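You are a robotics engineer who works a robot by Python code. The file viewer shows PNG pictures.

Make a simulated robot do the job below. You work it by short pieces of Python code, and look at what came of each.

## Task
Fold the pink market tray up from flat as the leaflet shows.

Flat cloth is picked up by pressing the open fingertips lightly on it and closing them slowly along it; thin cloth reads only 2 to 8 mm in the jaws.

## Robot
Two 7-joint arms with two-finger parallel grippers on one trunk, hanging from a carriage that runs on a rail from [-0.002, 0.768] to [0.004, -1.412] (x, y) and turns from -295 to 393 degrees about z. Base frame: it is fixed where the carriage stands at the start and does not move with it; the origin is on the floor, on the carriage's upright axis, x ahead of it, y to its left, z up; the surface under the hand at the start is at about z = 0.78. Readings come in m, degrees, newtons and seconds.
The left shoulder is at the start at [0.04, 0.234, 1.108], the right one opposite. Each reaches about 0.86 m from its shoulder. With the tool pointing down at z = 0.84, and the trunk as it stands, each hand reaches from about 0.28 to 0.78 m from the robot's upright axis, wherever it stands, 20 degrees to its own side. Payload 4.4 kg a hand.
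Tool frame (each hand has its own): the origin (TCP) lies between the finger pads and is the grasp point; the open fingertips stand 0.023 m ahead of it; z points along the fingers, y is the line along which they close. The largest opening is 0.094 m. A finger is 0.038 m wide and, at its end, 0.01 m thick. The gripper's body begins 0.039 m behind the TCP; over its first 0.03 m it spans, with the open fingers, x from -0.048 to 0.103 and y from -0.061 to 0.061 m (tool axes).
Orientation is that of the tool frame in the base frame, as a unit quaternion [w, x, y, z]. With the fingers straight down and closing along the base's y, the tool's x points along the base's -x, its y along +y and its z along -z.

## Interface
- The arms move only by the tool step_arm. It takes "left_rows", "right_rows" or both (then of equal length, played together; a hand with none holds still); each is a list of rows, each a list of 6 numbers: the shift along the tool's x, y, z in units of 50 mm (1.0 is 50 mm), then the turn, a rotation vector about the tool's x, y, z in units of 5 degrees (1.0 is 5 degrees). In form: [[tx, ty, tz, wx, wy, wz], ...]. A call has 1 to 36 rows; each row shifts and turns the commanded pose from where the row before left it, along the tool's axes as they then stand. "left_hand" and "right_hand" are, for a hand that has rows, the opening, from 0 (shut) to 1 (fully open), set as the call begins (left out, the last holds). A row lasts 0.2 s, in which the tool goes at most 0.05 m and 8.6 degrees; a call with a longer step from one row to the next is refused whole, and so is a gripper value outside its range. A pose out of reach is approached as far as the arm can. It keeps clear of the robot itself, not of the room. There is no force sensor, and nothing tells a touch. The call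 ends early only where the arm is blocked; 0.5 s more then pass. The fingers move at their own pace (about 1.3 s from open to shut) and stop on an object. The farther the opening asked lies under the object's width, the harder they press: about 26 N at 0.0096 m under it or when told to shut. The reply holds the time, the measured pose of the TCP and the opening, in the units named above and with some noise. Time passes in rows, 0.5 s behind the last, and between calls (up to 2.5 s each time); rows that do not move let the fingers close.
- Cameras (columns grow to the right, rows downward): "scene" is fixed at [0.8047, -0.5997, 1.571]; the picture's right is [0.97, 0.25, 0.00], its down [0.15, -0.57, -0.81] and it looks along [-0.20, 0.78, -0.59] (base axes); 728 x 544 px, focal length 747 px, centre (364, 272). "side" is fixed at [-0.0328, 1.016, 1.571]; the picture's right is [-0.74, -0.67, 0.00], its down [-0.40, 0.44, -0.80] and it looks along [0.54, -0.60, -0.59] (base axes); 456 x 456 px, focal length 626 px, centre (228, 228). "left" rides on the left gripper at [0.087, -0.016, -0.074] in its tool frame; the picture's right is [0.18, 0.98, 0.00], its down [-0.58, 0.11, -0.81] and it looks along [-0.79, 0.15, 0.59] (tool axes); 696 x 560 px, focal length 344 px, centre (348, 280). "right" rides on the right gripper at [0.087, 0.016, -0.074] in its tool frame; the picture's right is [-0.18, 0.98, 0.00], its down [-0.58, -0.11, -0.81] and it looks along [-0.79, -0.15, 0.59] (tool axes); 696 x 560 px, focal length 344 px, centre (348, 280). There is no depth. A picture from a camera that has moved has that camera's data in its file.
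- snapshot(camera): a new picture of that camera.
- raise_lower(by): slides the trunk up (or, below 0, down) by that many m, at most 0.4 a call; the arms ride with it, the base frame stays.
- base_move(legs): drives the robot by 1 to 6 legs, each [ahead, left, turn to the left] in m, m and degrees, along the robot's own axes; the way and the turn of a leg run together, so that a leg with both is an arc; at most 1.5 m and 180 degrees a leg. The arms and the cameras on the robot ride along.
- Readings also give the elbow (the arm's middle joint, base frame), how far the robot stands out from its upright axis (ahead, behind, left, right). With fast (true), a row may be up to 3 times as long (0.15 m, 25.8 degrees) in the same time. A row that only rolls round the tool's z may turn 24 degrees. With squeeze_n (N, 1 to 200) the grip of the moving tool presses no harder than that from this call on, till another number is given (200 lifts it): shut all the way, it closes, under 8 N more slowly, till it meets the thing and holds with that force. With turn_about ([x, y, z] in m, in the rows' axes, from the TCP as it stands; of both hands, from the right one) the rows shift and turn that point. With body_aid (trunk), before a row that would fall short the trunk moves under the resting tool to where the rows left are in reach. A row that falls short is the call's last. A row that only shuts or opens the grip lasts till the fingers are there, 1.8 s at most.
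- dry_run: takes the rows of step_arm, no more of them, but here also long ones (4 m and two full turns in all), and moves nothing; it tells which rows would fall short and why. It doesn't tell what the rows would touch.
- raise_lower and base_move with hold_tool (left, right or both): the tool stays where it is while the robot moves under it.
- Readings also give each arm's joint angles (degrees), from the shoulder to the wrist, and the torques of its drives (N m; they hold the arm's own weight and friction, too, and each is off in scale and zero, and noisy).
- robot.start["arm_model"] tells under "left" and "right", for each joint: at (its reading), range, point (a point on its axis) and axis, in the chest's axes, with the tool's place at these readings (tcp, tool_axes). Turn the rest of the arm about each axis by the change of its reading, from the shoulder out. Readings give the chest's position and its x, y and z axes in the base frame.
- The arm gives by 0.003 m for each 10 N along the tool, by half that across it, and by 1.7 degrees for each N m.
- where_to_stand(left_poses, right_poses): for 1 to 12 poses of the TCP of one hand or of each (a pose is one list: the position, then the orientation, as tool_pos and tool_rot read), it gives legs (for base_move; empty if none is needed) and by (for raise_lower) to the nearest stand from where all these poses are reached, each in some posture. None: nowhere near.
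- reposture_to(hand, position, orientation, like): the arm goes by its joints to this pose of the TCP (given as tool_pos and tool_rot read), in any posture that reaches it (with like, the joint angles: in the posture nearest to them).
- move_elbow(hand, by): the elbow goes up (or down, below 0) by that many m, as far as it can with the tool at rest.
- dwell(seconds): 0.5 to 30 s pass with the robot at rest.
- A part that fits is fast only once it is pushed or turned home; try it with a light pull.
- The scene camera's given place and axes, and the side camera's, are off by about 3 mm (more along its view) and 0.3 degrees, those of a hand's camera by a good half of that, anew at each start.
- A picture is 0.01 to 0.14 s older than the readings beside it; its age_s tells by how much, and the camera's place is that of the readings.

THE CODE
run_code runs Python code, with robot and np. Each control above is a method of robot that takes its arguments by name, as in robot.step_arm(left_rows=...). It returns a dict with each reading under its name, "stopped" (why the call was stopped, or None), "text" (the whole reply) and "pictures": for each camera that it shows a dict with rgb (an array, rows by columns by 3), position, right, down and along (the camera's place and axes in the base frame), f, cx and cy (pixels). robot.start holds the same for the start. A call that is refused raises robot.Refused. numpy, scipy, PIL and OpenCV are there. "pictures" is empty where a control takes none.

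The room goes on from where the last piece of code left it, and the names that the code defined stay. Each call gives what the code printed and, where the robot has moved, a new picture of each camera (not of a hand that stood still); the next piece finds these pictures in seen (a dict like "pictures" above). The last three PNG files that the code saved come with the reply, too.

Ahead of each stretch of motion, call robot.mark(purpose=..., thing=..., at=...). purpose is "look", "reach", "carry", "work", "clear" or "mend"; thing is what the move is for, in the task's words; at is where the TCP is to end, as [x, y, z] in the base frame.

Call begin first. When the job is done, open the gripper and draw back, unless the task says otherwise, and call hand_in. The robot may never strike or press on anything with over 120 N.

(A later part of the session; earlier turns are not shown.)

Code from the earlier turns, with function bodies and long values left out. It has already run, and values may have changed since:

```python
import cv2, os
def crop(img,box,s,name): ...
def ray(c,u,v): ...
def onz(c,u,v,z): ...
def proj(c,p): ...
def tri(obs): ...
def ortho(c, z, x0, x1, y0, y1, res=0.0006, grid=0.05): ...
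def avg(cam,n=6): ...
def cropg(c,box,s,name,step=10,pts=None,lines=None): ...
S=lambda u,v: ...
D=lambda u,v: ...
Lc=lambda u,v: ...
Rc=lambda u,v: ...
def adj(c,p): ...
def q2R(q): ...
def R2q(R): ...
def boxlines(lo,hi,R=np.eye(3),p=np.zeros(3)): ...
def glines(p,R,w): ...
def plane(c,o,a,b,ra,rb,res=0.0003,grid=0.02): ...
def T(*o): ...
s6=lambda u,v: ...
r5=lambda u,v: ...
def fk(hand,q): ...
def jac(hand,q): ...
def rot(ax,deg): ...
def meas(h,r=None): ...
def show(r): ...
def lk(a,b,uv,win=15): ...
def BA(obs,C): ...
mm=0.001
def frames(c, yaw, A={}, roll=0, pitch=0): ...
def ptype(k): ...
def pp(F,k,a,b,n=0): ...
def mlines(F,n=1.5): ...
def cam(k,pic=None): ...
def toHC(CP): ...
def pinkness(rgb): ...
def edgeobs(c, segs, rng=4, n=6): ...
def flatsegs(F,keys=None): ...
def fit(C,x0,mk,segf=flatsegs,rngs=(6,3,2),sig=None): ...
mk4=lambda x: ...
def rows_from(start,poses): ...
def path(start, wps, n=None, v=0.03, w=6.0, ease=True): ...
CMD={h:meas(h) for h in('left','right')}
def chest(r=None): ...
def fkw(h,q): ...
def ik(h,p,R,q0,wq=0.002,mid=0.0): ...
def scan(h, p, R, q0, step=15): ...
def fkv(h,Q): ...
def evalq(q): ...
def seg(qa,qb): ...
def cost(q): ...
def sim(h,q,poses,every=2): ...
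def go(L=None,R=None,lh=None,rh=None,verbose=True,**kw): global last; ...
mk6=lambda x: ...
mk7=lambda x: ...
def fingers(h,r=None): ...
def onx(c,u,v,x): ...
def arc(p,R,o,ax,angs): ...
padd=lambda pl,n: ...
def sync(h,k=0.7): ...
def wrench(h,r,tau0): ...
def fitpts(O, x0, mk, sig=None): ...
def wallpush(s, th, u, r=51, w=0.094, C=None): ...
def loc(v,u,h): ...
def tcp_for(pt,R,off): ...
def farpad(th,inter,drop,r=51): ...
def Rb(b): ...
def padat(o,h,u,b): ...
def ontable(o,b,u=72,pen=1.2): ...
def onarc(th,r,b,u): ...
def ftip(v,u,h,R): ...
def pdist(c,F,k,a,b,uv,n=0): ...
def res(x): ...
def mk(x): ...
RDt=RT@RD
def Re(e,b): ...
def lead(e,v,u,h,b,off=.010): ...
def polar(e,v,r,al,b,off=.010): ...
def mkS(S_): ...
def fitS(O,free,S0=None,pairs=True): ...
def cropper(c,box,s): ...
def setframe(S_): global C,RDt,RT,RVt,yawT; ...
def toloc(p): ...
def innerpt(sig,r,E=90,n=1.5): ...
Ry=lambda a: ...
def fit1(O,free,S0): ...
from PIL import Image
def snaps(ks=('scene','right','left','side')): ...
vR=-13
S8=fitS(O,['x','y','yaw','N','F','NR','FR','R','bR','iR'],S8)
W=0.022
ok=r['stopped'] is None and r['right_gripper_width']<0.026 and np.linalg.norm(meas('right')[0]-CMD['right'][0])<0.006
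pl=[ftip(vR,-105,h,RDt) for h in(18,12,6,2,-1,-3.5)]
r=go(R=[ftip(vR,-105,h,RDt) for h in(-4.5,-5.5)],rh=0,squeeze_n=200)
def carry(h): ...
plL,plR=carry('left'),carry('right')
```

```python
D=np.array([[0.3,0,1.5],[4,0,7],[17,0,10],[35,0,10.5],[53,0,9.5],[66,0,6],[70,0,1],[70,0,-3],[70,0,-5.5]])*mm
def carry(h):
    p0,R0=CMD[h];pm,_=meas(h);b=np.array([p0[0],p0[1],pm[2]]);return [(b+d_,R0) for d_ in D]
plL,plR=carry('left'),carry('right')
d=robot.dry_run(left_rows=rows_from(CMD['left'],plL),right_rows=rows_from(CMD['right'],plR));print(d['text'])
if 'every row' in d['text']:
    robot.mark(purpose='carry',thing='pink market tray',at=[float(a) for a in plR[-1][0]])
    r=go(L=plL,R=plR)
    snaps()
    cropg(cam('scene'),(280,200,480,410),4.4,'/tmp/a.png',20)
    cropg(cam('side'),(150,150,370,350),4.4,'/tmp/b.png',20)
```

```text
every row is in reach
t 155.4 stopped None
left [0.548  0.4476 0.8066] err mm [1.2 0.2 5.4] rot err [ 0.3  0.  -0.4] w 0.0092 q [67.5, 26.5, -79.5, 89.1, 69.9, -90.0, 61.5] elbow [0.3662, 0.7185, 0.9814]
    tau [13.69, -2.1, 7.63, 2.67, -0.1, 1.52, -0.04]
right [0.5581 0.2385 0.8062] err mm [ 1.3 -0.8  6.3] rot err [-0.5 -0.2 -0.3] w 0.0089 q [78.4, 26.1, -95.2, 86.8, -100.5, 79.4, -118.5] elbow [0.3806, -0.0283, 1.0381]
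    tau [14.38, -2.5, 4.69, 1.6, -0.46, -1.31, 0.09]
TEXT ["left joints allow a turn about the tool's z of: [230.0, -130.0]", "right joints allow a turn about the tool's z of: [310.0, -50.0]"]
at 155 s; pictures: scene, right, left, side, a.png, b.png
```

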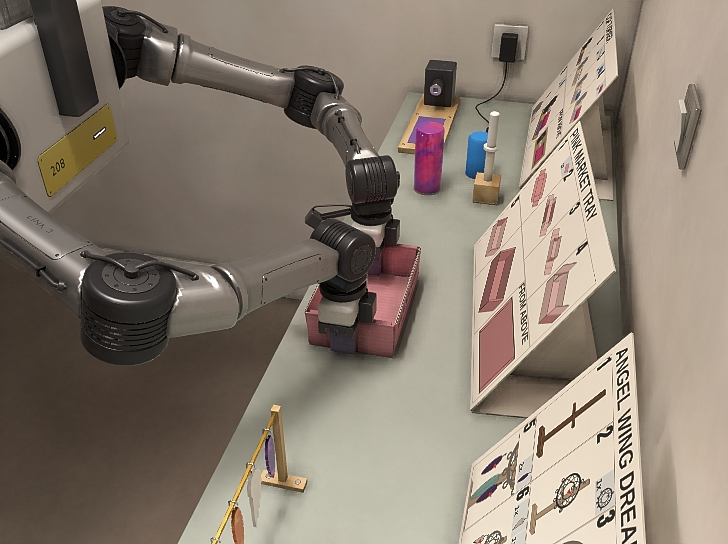

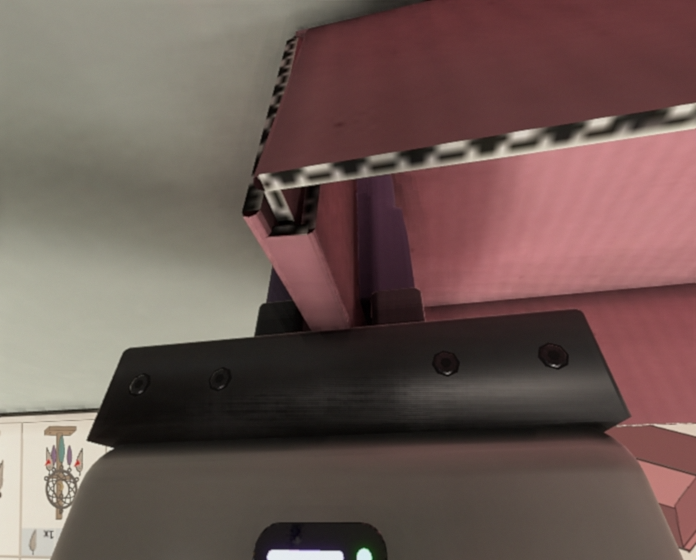

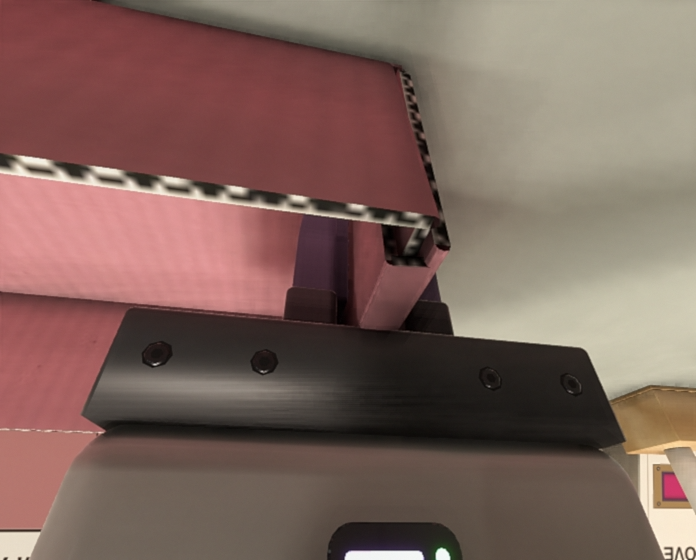

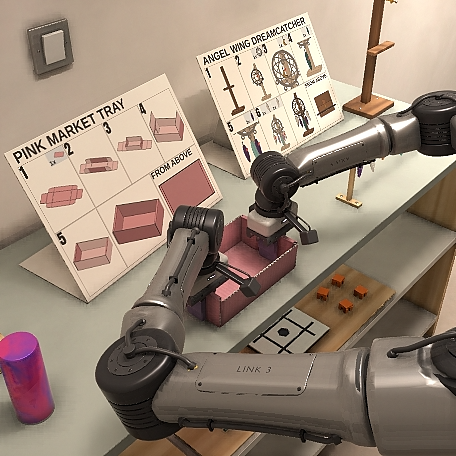

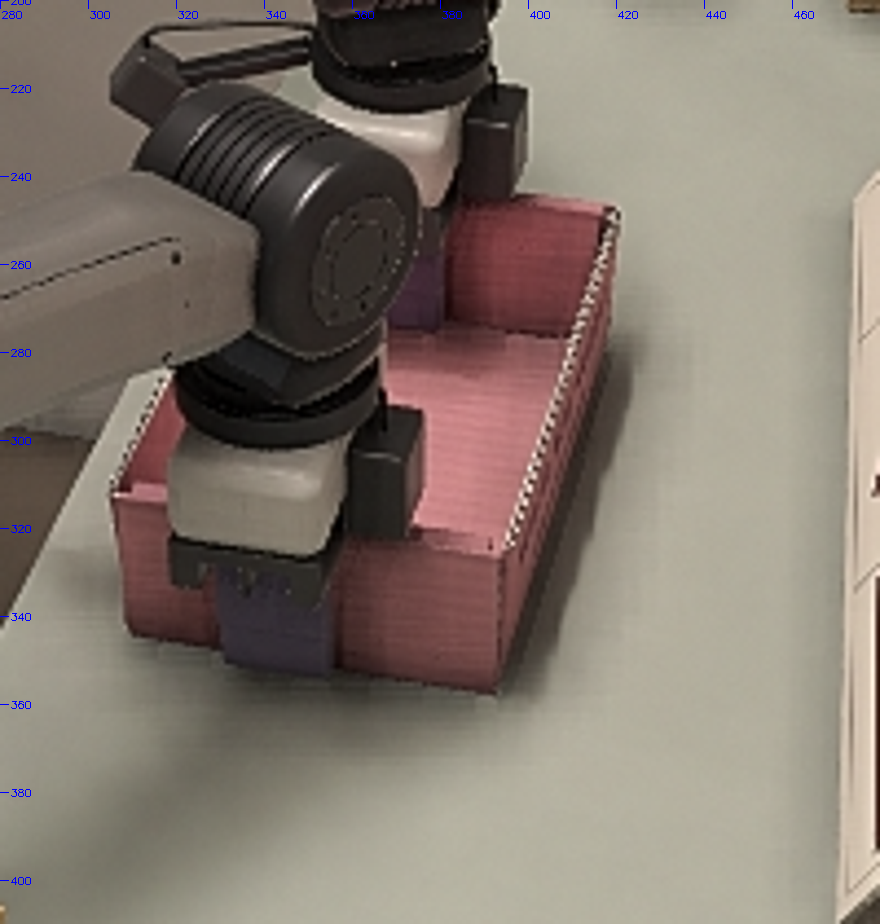

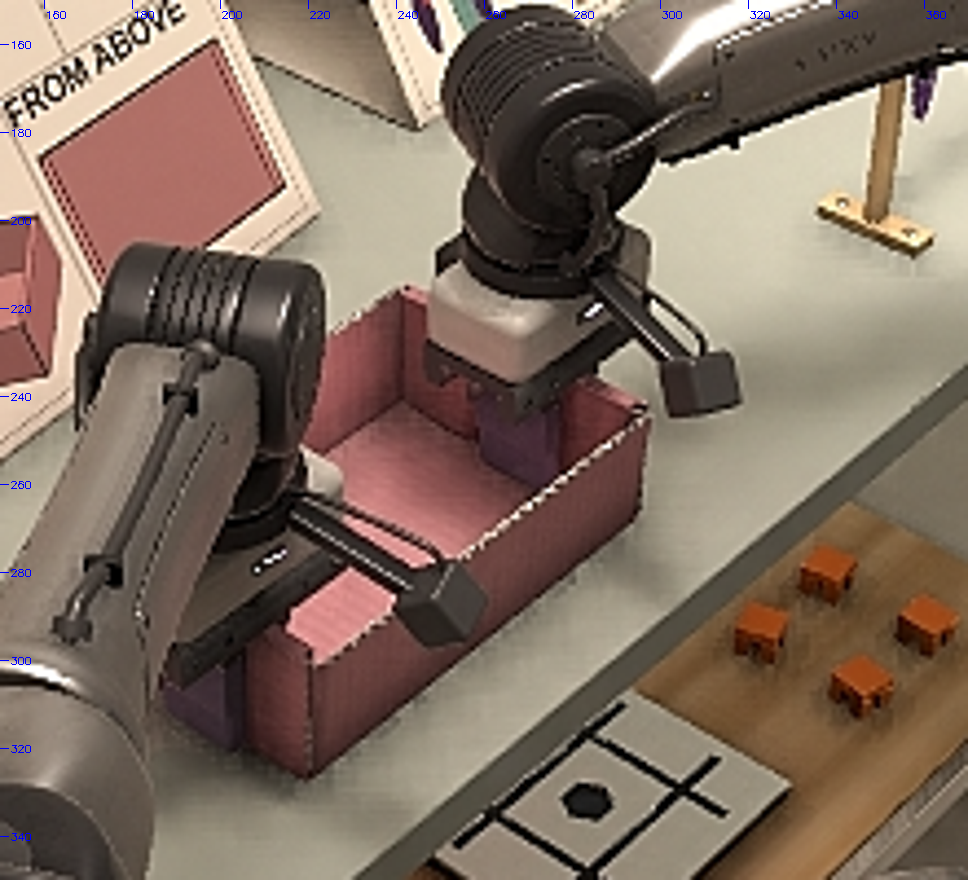

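```python
def rise(h,hs):
    p0,R0=CMD[h];pm,_=meas(h);b=np.array([p0[0],p0[1],pm[2]]);return [(b+[0,0,a*mm],R0) for a in hs]
hs=[-2,-0.5,0,4,16,28,34]
plL,plR=rise('left',hs),rise('right',hs)
robot.mark(purpose='clear',thing='pink market tray',at=[float(a) for a in plR[-1][0]])
r=go(L=plL,R=plR,lh=32/94,rh=32/94)
snaps()
cropg(cam('scene'),(280,200,480,410),4.4,'/tmp/a.png',20)
cropg(cam('left'),(170,0,570,340),2.6,'/tmp/b.png',20)
cropg(cam('right'),(170,0,570,340),2.6,'/tmp/c.png',20)
```

```text
t 158.0 stopped None
left [0.5487 0.4468 0.8373] err mm [ 1.9 -0.6 -3.3] rot err [-0.2 -0.1 -0.2] w 0.032 q [69.6, 26.9, -77.6, 91.2, 71.9, -92.8, 62.5] elbow [0.3678, 0.7191, 0.9939]
    tau [19.06, 1.04, 10.74, 3.53, 0.07, 0.22, -0.09]
right [0.5569 0.2375 0.8396] err mm [ 0.1 -1.8 -0.6] rot err [ 0.1 -0.2  0.1] w 0.032 q [81.0, 27.0, -93.7, 88.9, -98.1, 81.9, -118.5] elbow [0.3799, -0.033, 1.0515]
    tau [21.42, 0.14, 7.96, 2.23, 0.06, 0.0, -0.03]
TEXT ["left joints allow a turn about the tool's z of: [230.0, -120.0]", "right joints allow a turn about the tool's z of: [290.0, -50.0]"]
at 158 s; pictures: scene, right, left, side, a.png, b.png, c.png
```

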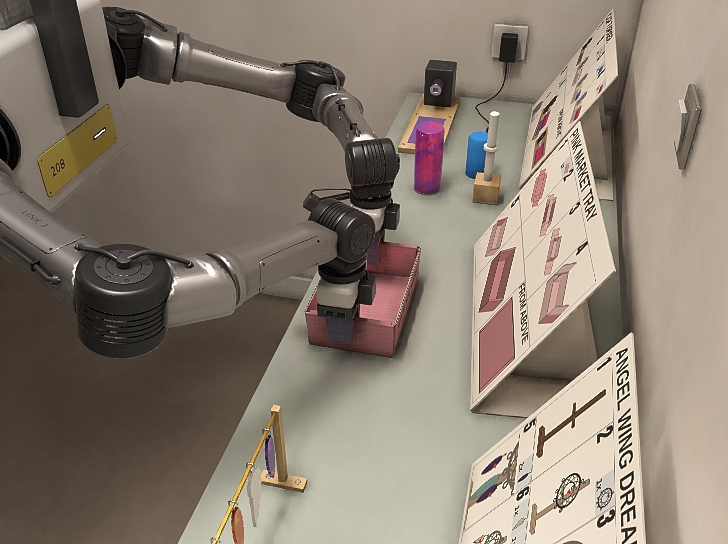

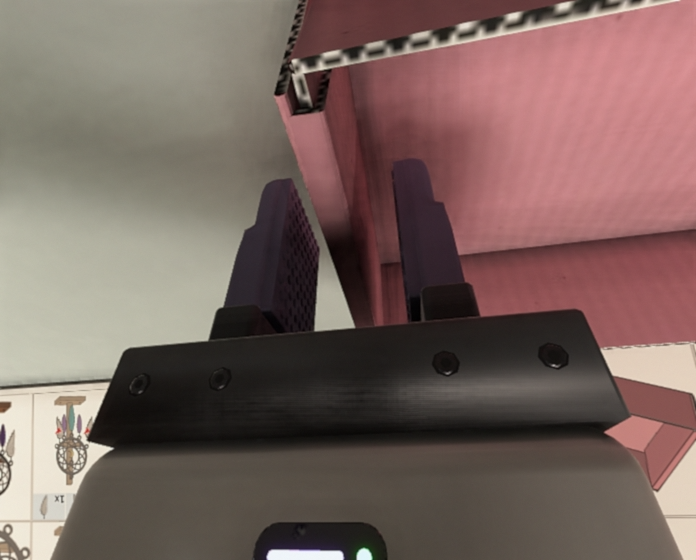

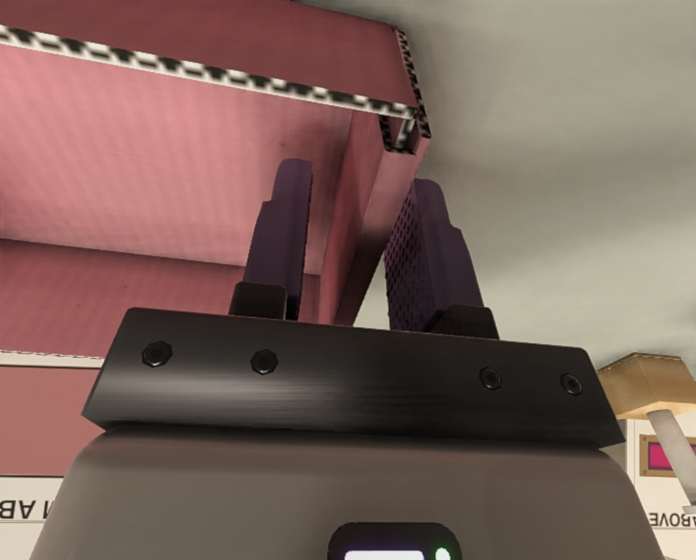

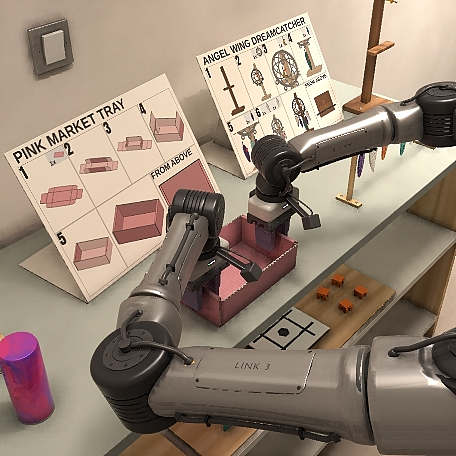

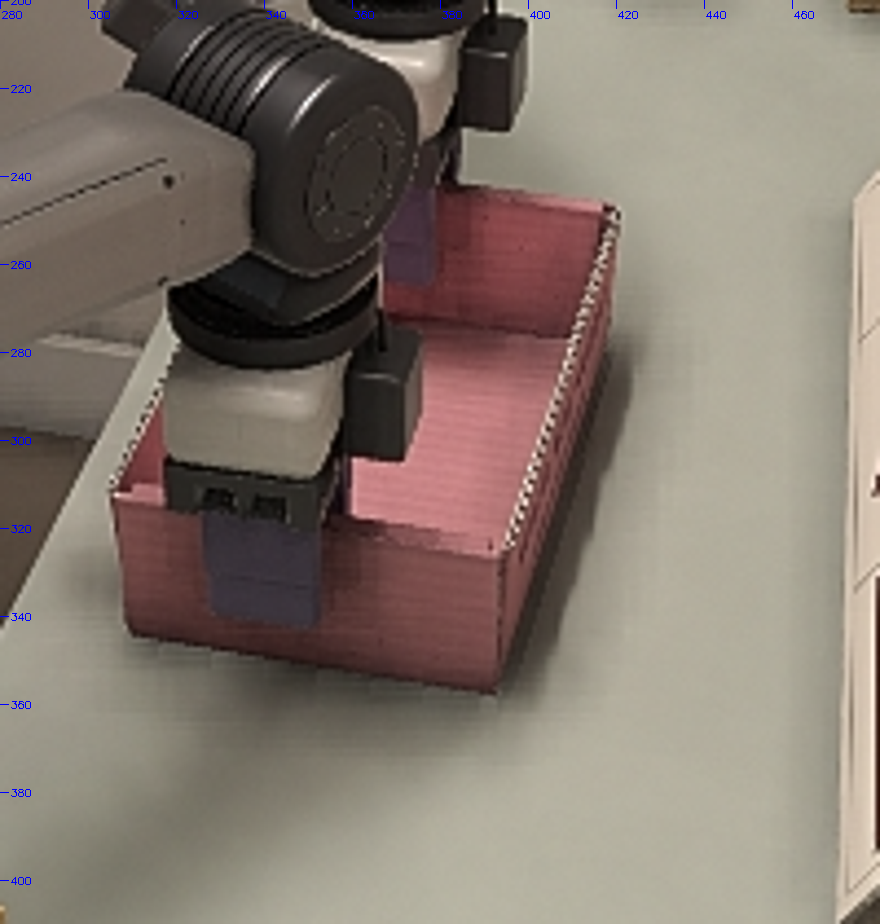

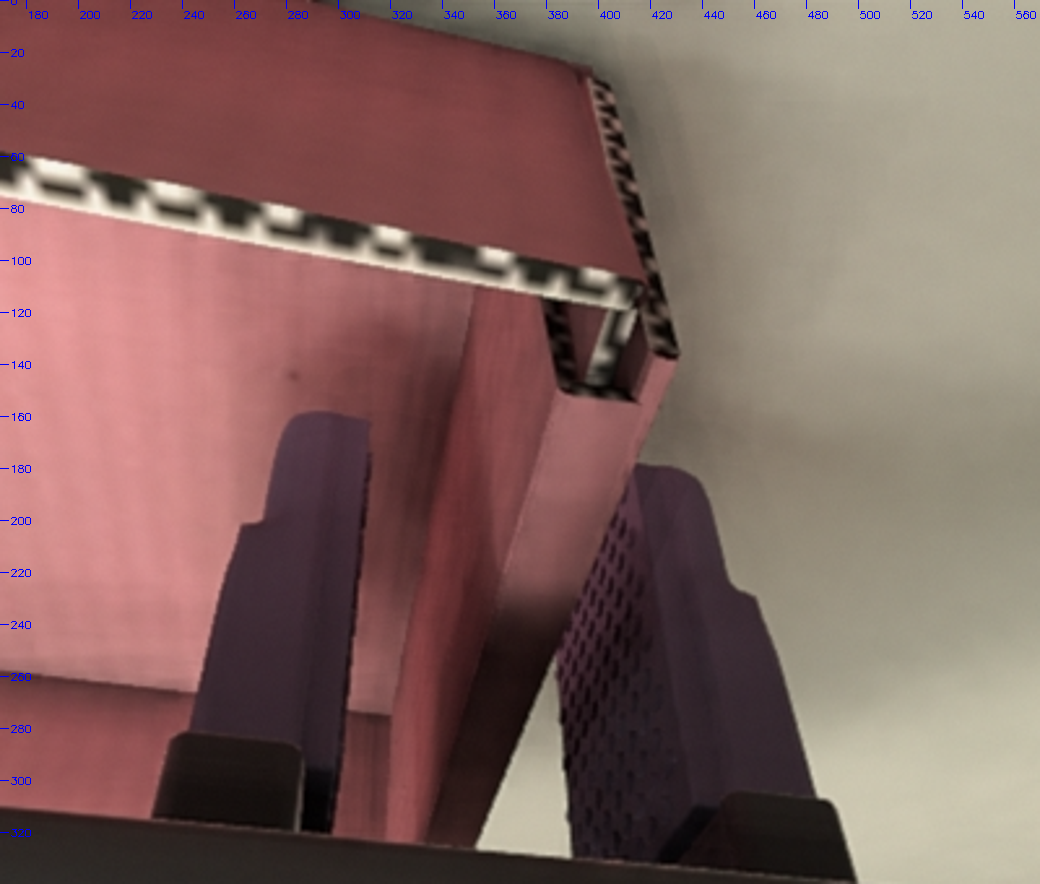

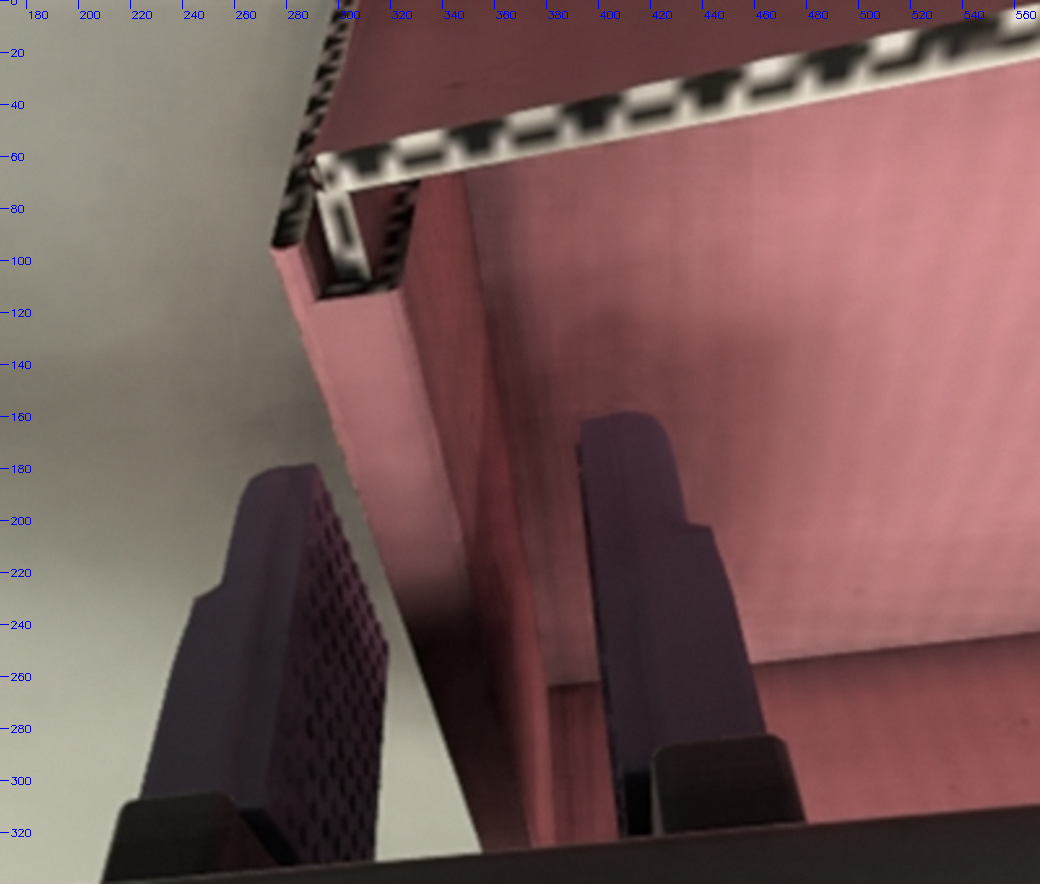

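```python
c=cam('left');o=cropper(c,(170,0,570,340),2.6)
O=[o(680,355,'L',64,-67.5,-1.5),o(653,352,'L',64,-67.5,1.5),o(606,80,'L',0,-67.5,-1.5),o(638,403,'bL',0,-64,-1.5),o(573,396,'bL',6,-64,-1.5),o(558,389,'iL',0,-64,-1.5),o(640,297,'N',62,104.5,0),o(391,715,'B',65.5,100,1.5)]
c2=cam('right');o=cropper(c2,(170,0,570,340),2.6)
O+=[o(271,246,'R',64,-67.5,-1.5),o(298,244,'R',64,-67.5,1.5),o(315,300,'bR',0,-64,-1.5),o(385,293,'bR',6,-64,-1.5),o(400,286,'iR',0,-64,-1.5),o(315,173,'N',62,-104.5,0),o(549,686,'B',65.5,-100,1.5)]
cs=cam('scene');o=cropper(cs,(280,200,480,410),4.4)
O+=[o(497,693,'R',0,67.5,-1.5),o(129,634,'R',0,-67.5,-1.5),o(502,556,'R',64,67.5,-1.5),o(616,212,'F',62,104.5,0),o(506,548,'F',62,-104.5,0),o(111,490,'N',62,-104.5,0)]
S9=dict(S8);S9.update(x=.568,y=.344,R=90,bR=90,iR=90,L=90,bL=90,iL=90,NR=90,FR=90,NL=90,FL=90)
S9=fitS(O,['x','y','yaw','N','F','L','bL','R','bR'],S9)
S9['iL']=270-S9['L']-S9['bL'];S9['iR']=270-S9['R']-S9['bR']
F=mkS(S9)
cropg(c,(290,60,460,290),4,'/tmp/b.png',20)
cropg(c2,(250,40,420,270),4,'/tmp/c.png',20)
```

```text
{'x': 0.5683, 'y': 0.3435, 'yaw': 0.5, 'N': 85.9, 'F': 88.8, 'L': 89.8, 'bL': 91.3, 'R': 89.6, 'bR': 86.4}
res [1.3 1.7 2.5 1.4 0.4 0.7 0.9 3.4 0.8 1.7 1.4 0.6 0.7 1.2 1.9 0.1 0.6 0.6 0.3 1.1 1.1]
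at 158 s; pictures: b.png, c.png
```

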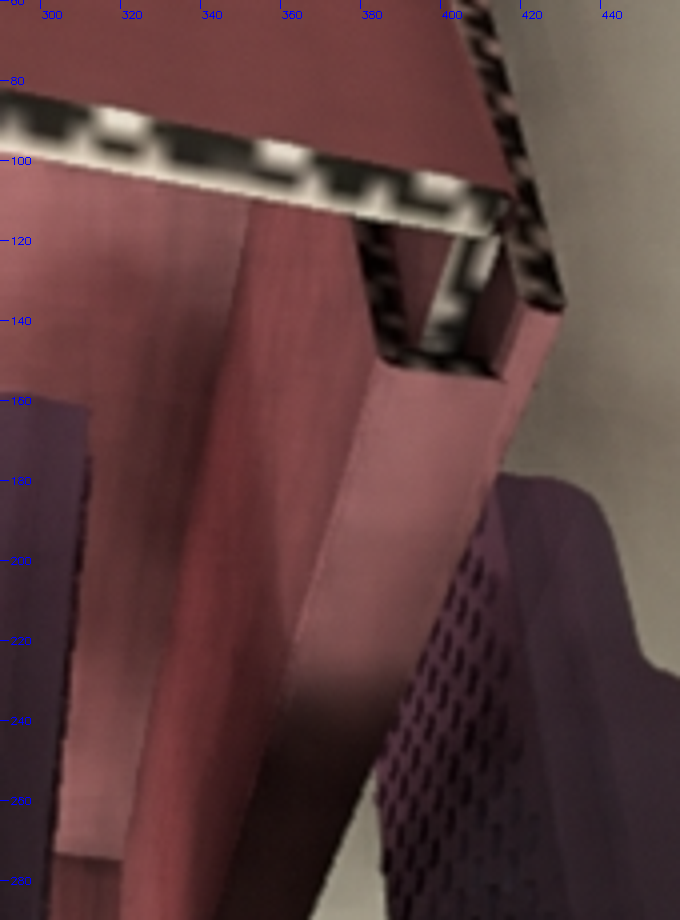

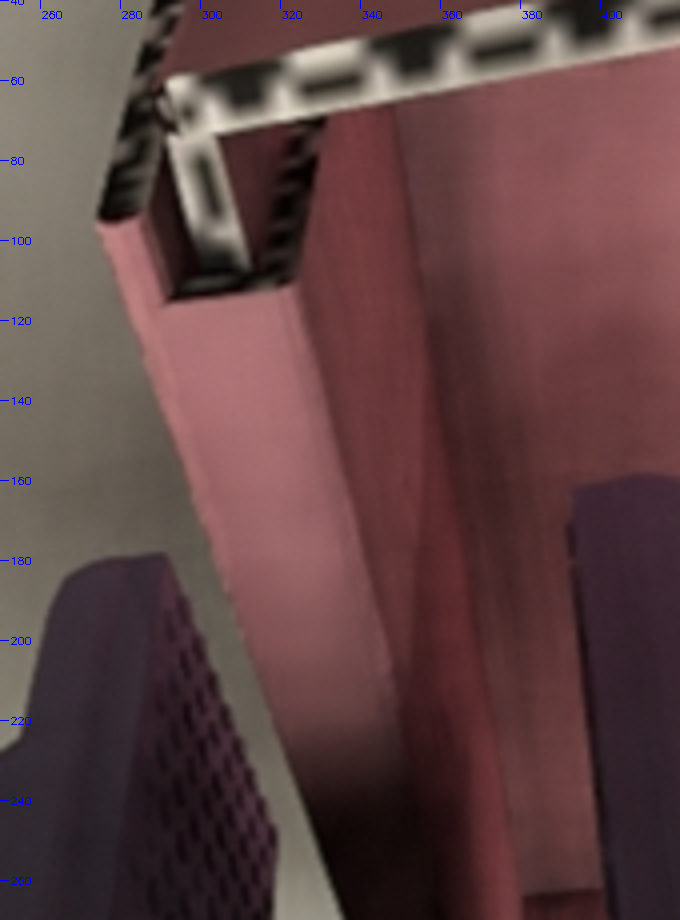

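```python
def back(h,e):
    p0,R0=CMD[h]
    return path(CMD[h],[(p0+[0,0,.05],R0),(p0+[-.04,e*.015,.11],R0),(p0+[-.13,e*.05,.14],R0)],n=9)
plL,plR=back('left',1),back('right',-1)
print([np.round(p-CMD['left'][0],3) for p,_ in plL])
d=robot.dry_run(left_rows=rows_from(CMD['left'],plL),right_rows=rows_from(CMD['right'],plR));print(d['text'])
if 'every row' in d['text']:
    robot.mark(purpose='clear',thing='pink market tray',at=[float(a) for a in plR[-1][0]])
    r=go(L=plL,R=plR,lh=1,rh=1)
    snaps()
    cropg(cam('scene'),(280,210,460,380),5,'/tmp/a.png',20)
    cropg(cam('side'),(0,60,330,350),3,'/tmp/b.png',0)
```

```text
[array([0.   , 0.   , 0.013]), array([0.   , 0.   , 0.038]), array([-0.004,  0.001,  0.066]), array([-0.021,  0.008,  0.093]), array([-0.043,  0.016,  0.112]), array([-0.065,  0.025,  0.124]), array([-0.092,  0.035,  0.135]), array([-0.117,  0.045,  0.139]), array([-0.13,  0.05,  0.14])]
every row is in reach
t 160.3 stopped None
left [0.4188 0.4962 0.9787] err mm [ 2.  -1.2 -1.9] rot err [ 0.1  0.1 -0.1] w 0.094 q [84.5, 42.2, -77.2, 123.5, 91.6, -99.9, 81.9] elbow [0.3403, 0.8087, 1.0834]
    tau [14.81, 0.74, 10.4, 0.9, 0.17, 0.15, -0.16]
right [0.4273 0.1892 0.9798] err mm [ 0.5 -0.1 -0.4] rot err [ 0.  -0.2 -0.1] w 0.0937 q [93.7, 43.1, -88.3, 121.5, -85.6, 92.1, -102.4] elbow [0.3298, -0.1262, 1.1232]
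    tau [16.37, -0.44, 7.53, 1.04, 0.14, 0.11, 0.0]
TEXT ["left joints allow a turn about the tool's z of: [250.0, -90.0]", "right joints allow a turn about the tool's z of: [270.0, -70.0]"]
at 160 s; pictures: scene, right, left, side, a.png, b.png
```

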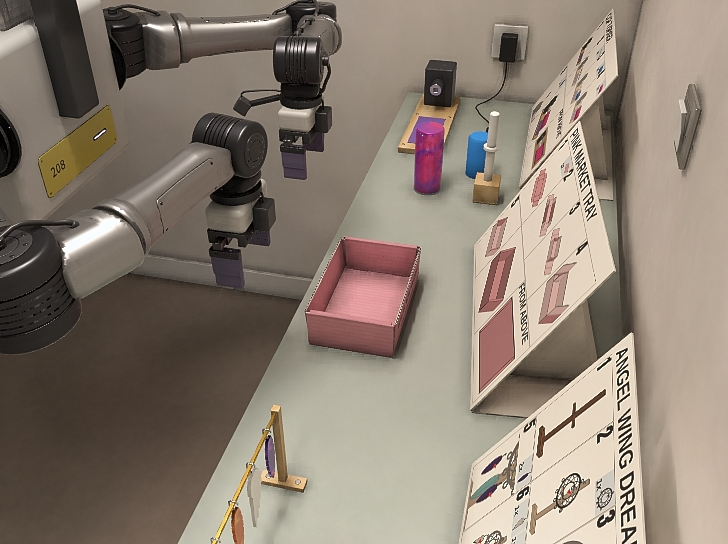

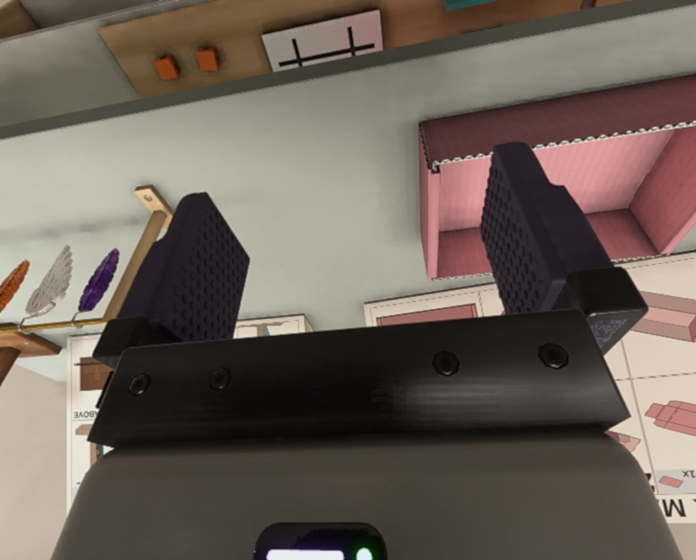

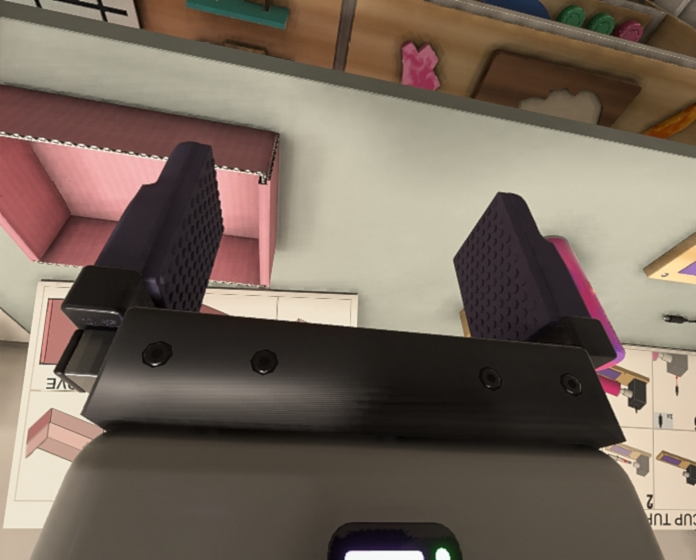

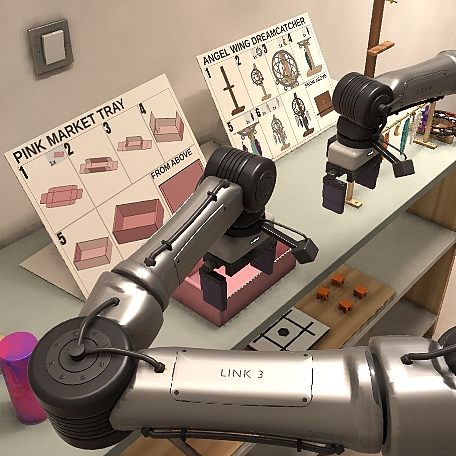

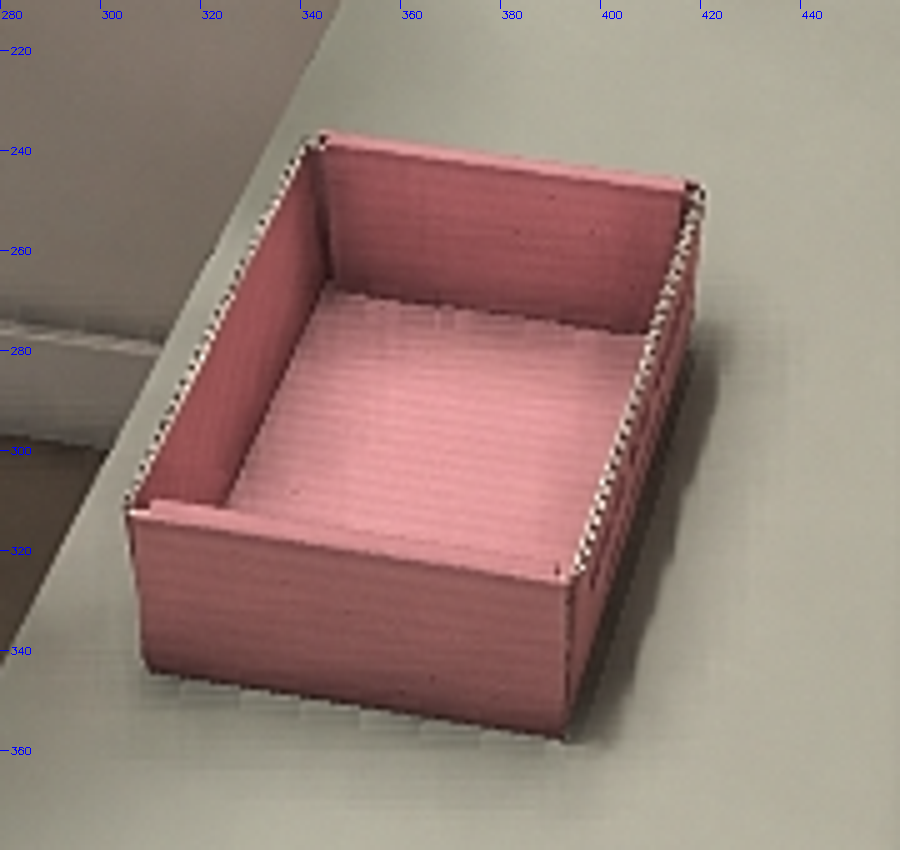

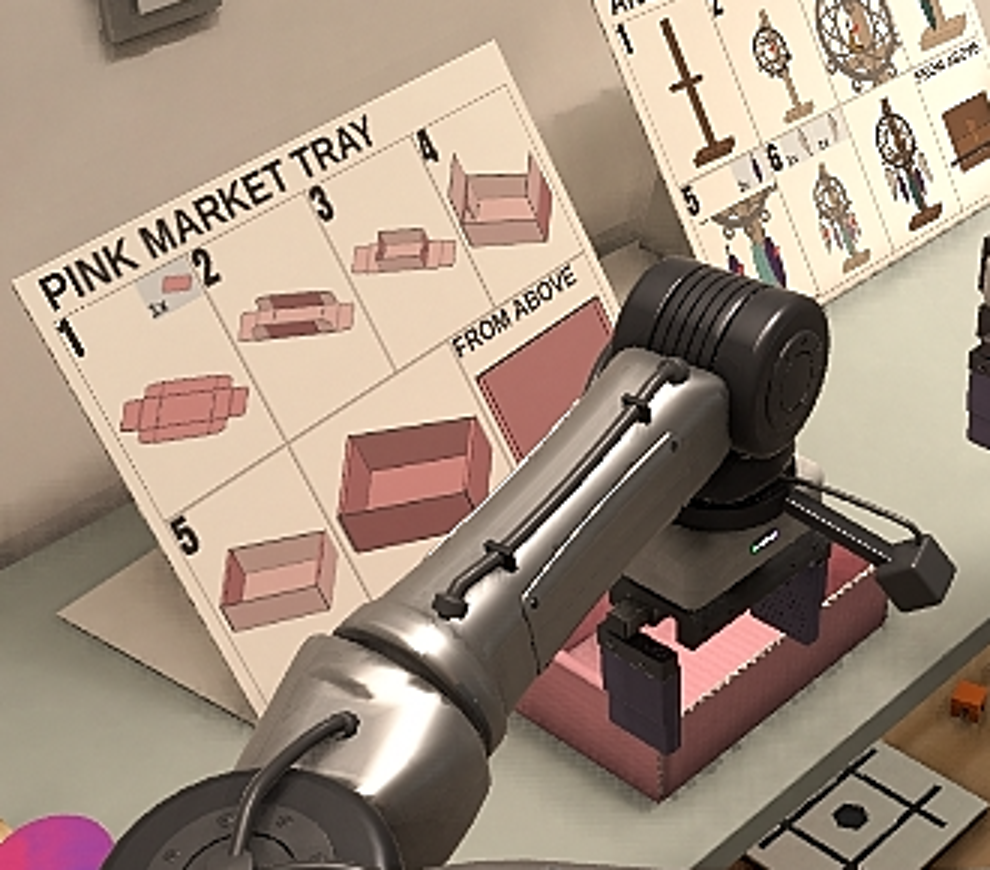

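```python
a0=seen['scene']['rgb'].astype(float)
r=robot.dwell(seconds=4)
snaps()
a1=seen['scene']['rgb'].astype(float)
df=np.abs(cv2.GaussianBlur(a1-a0,(0,0),1.2)).max(2)
print('max change at the tray',df[225:365,295:430].max(),'at the leaflet',df[130:420,465:620].max())
s0=robot.start['pictures']['scene']['rgb']
Image.fromarray(np.hstack([s0,seen['scene']['rgb']])).save('/tmp/a.png')
cropg(cam('right'),(400,60,696,300),3.3,'/tmp/b.png',0)
cropg(cam('left'),(0,70,296,310),3.3,'/tmp/c.png',0)
```

```text
max change at the tray 2.1875759004655495 at the leaflet 1.6861445003427675
at 164 s; pictures: scene, side, a.png, b.png, c.png
```

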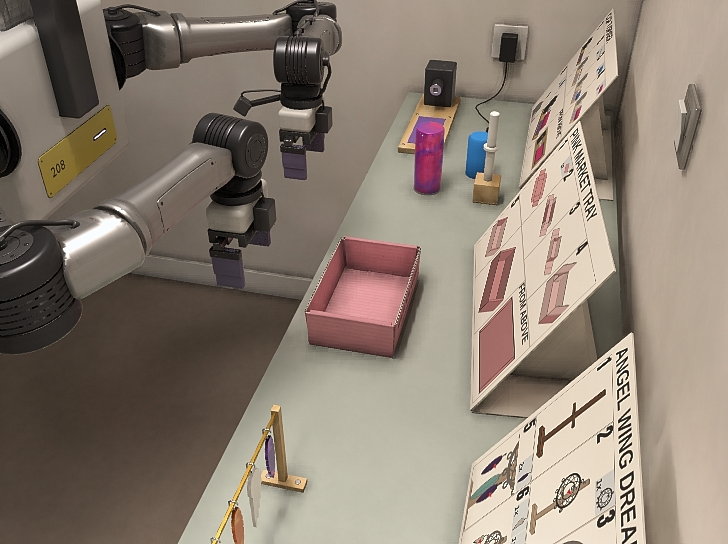

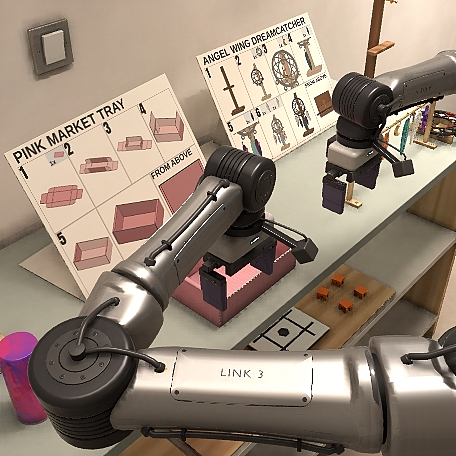

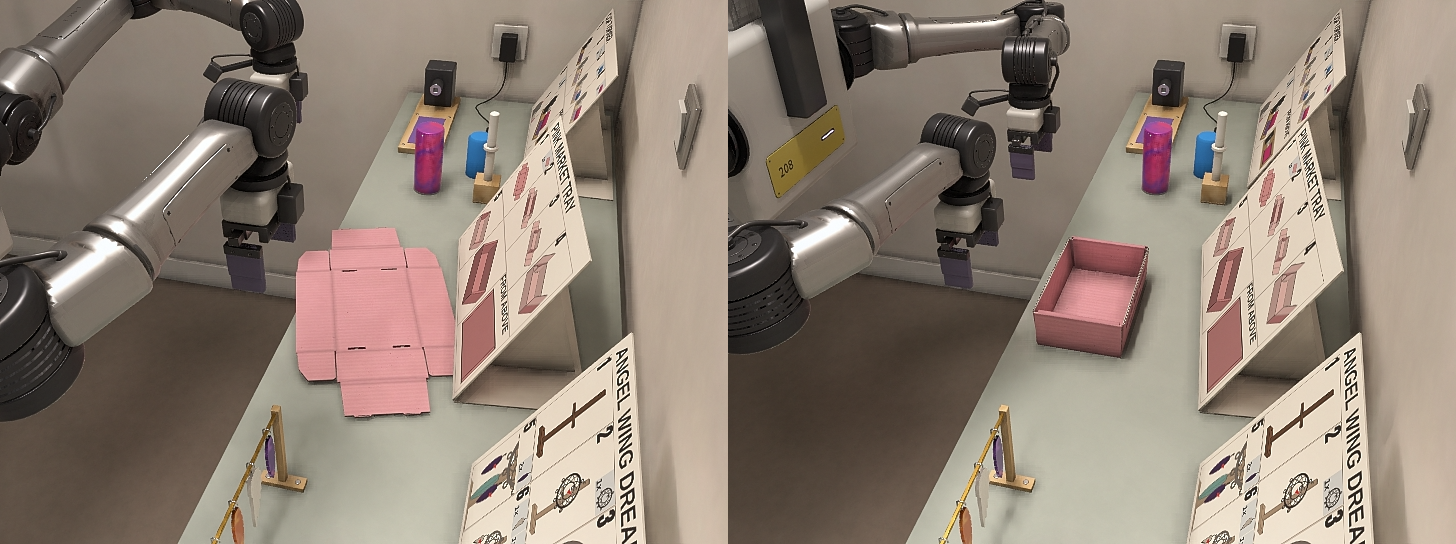

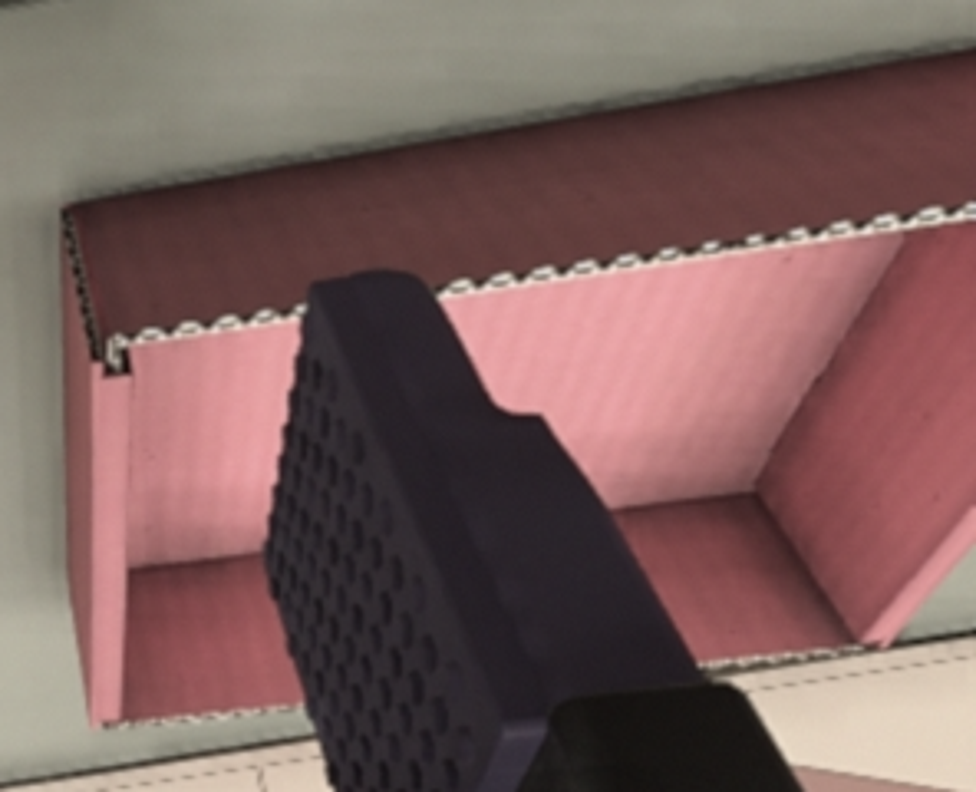

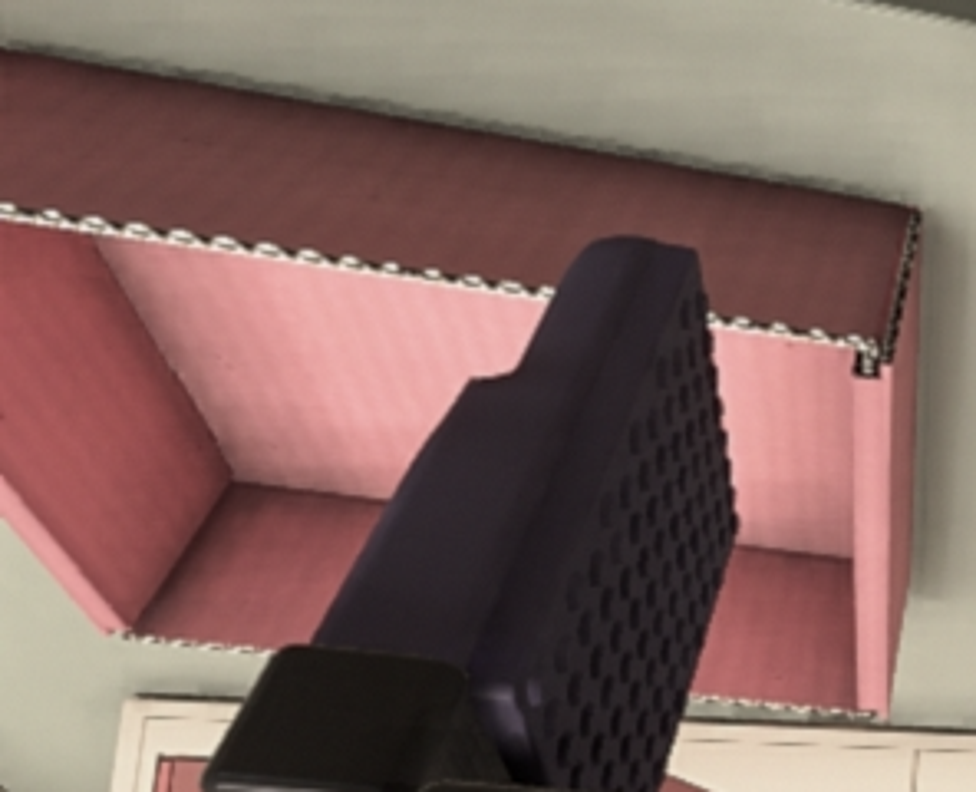

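Request:
hand_in()

```text
Handed in.
```

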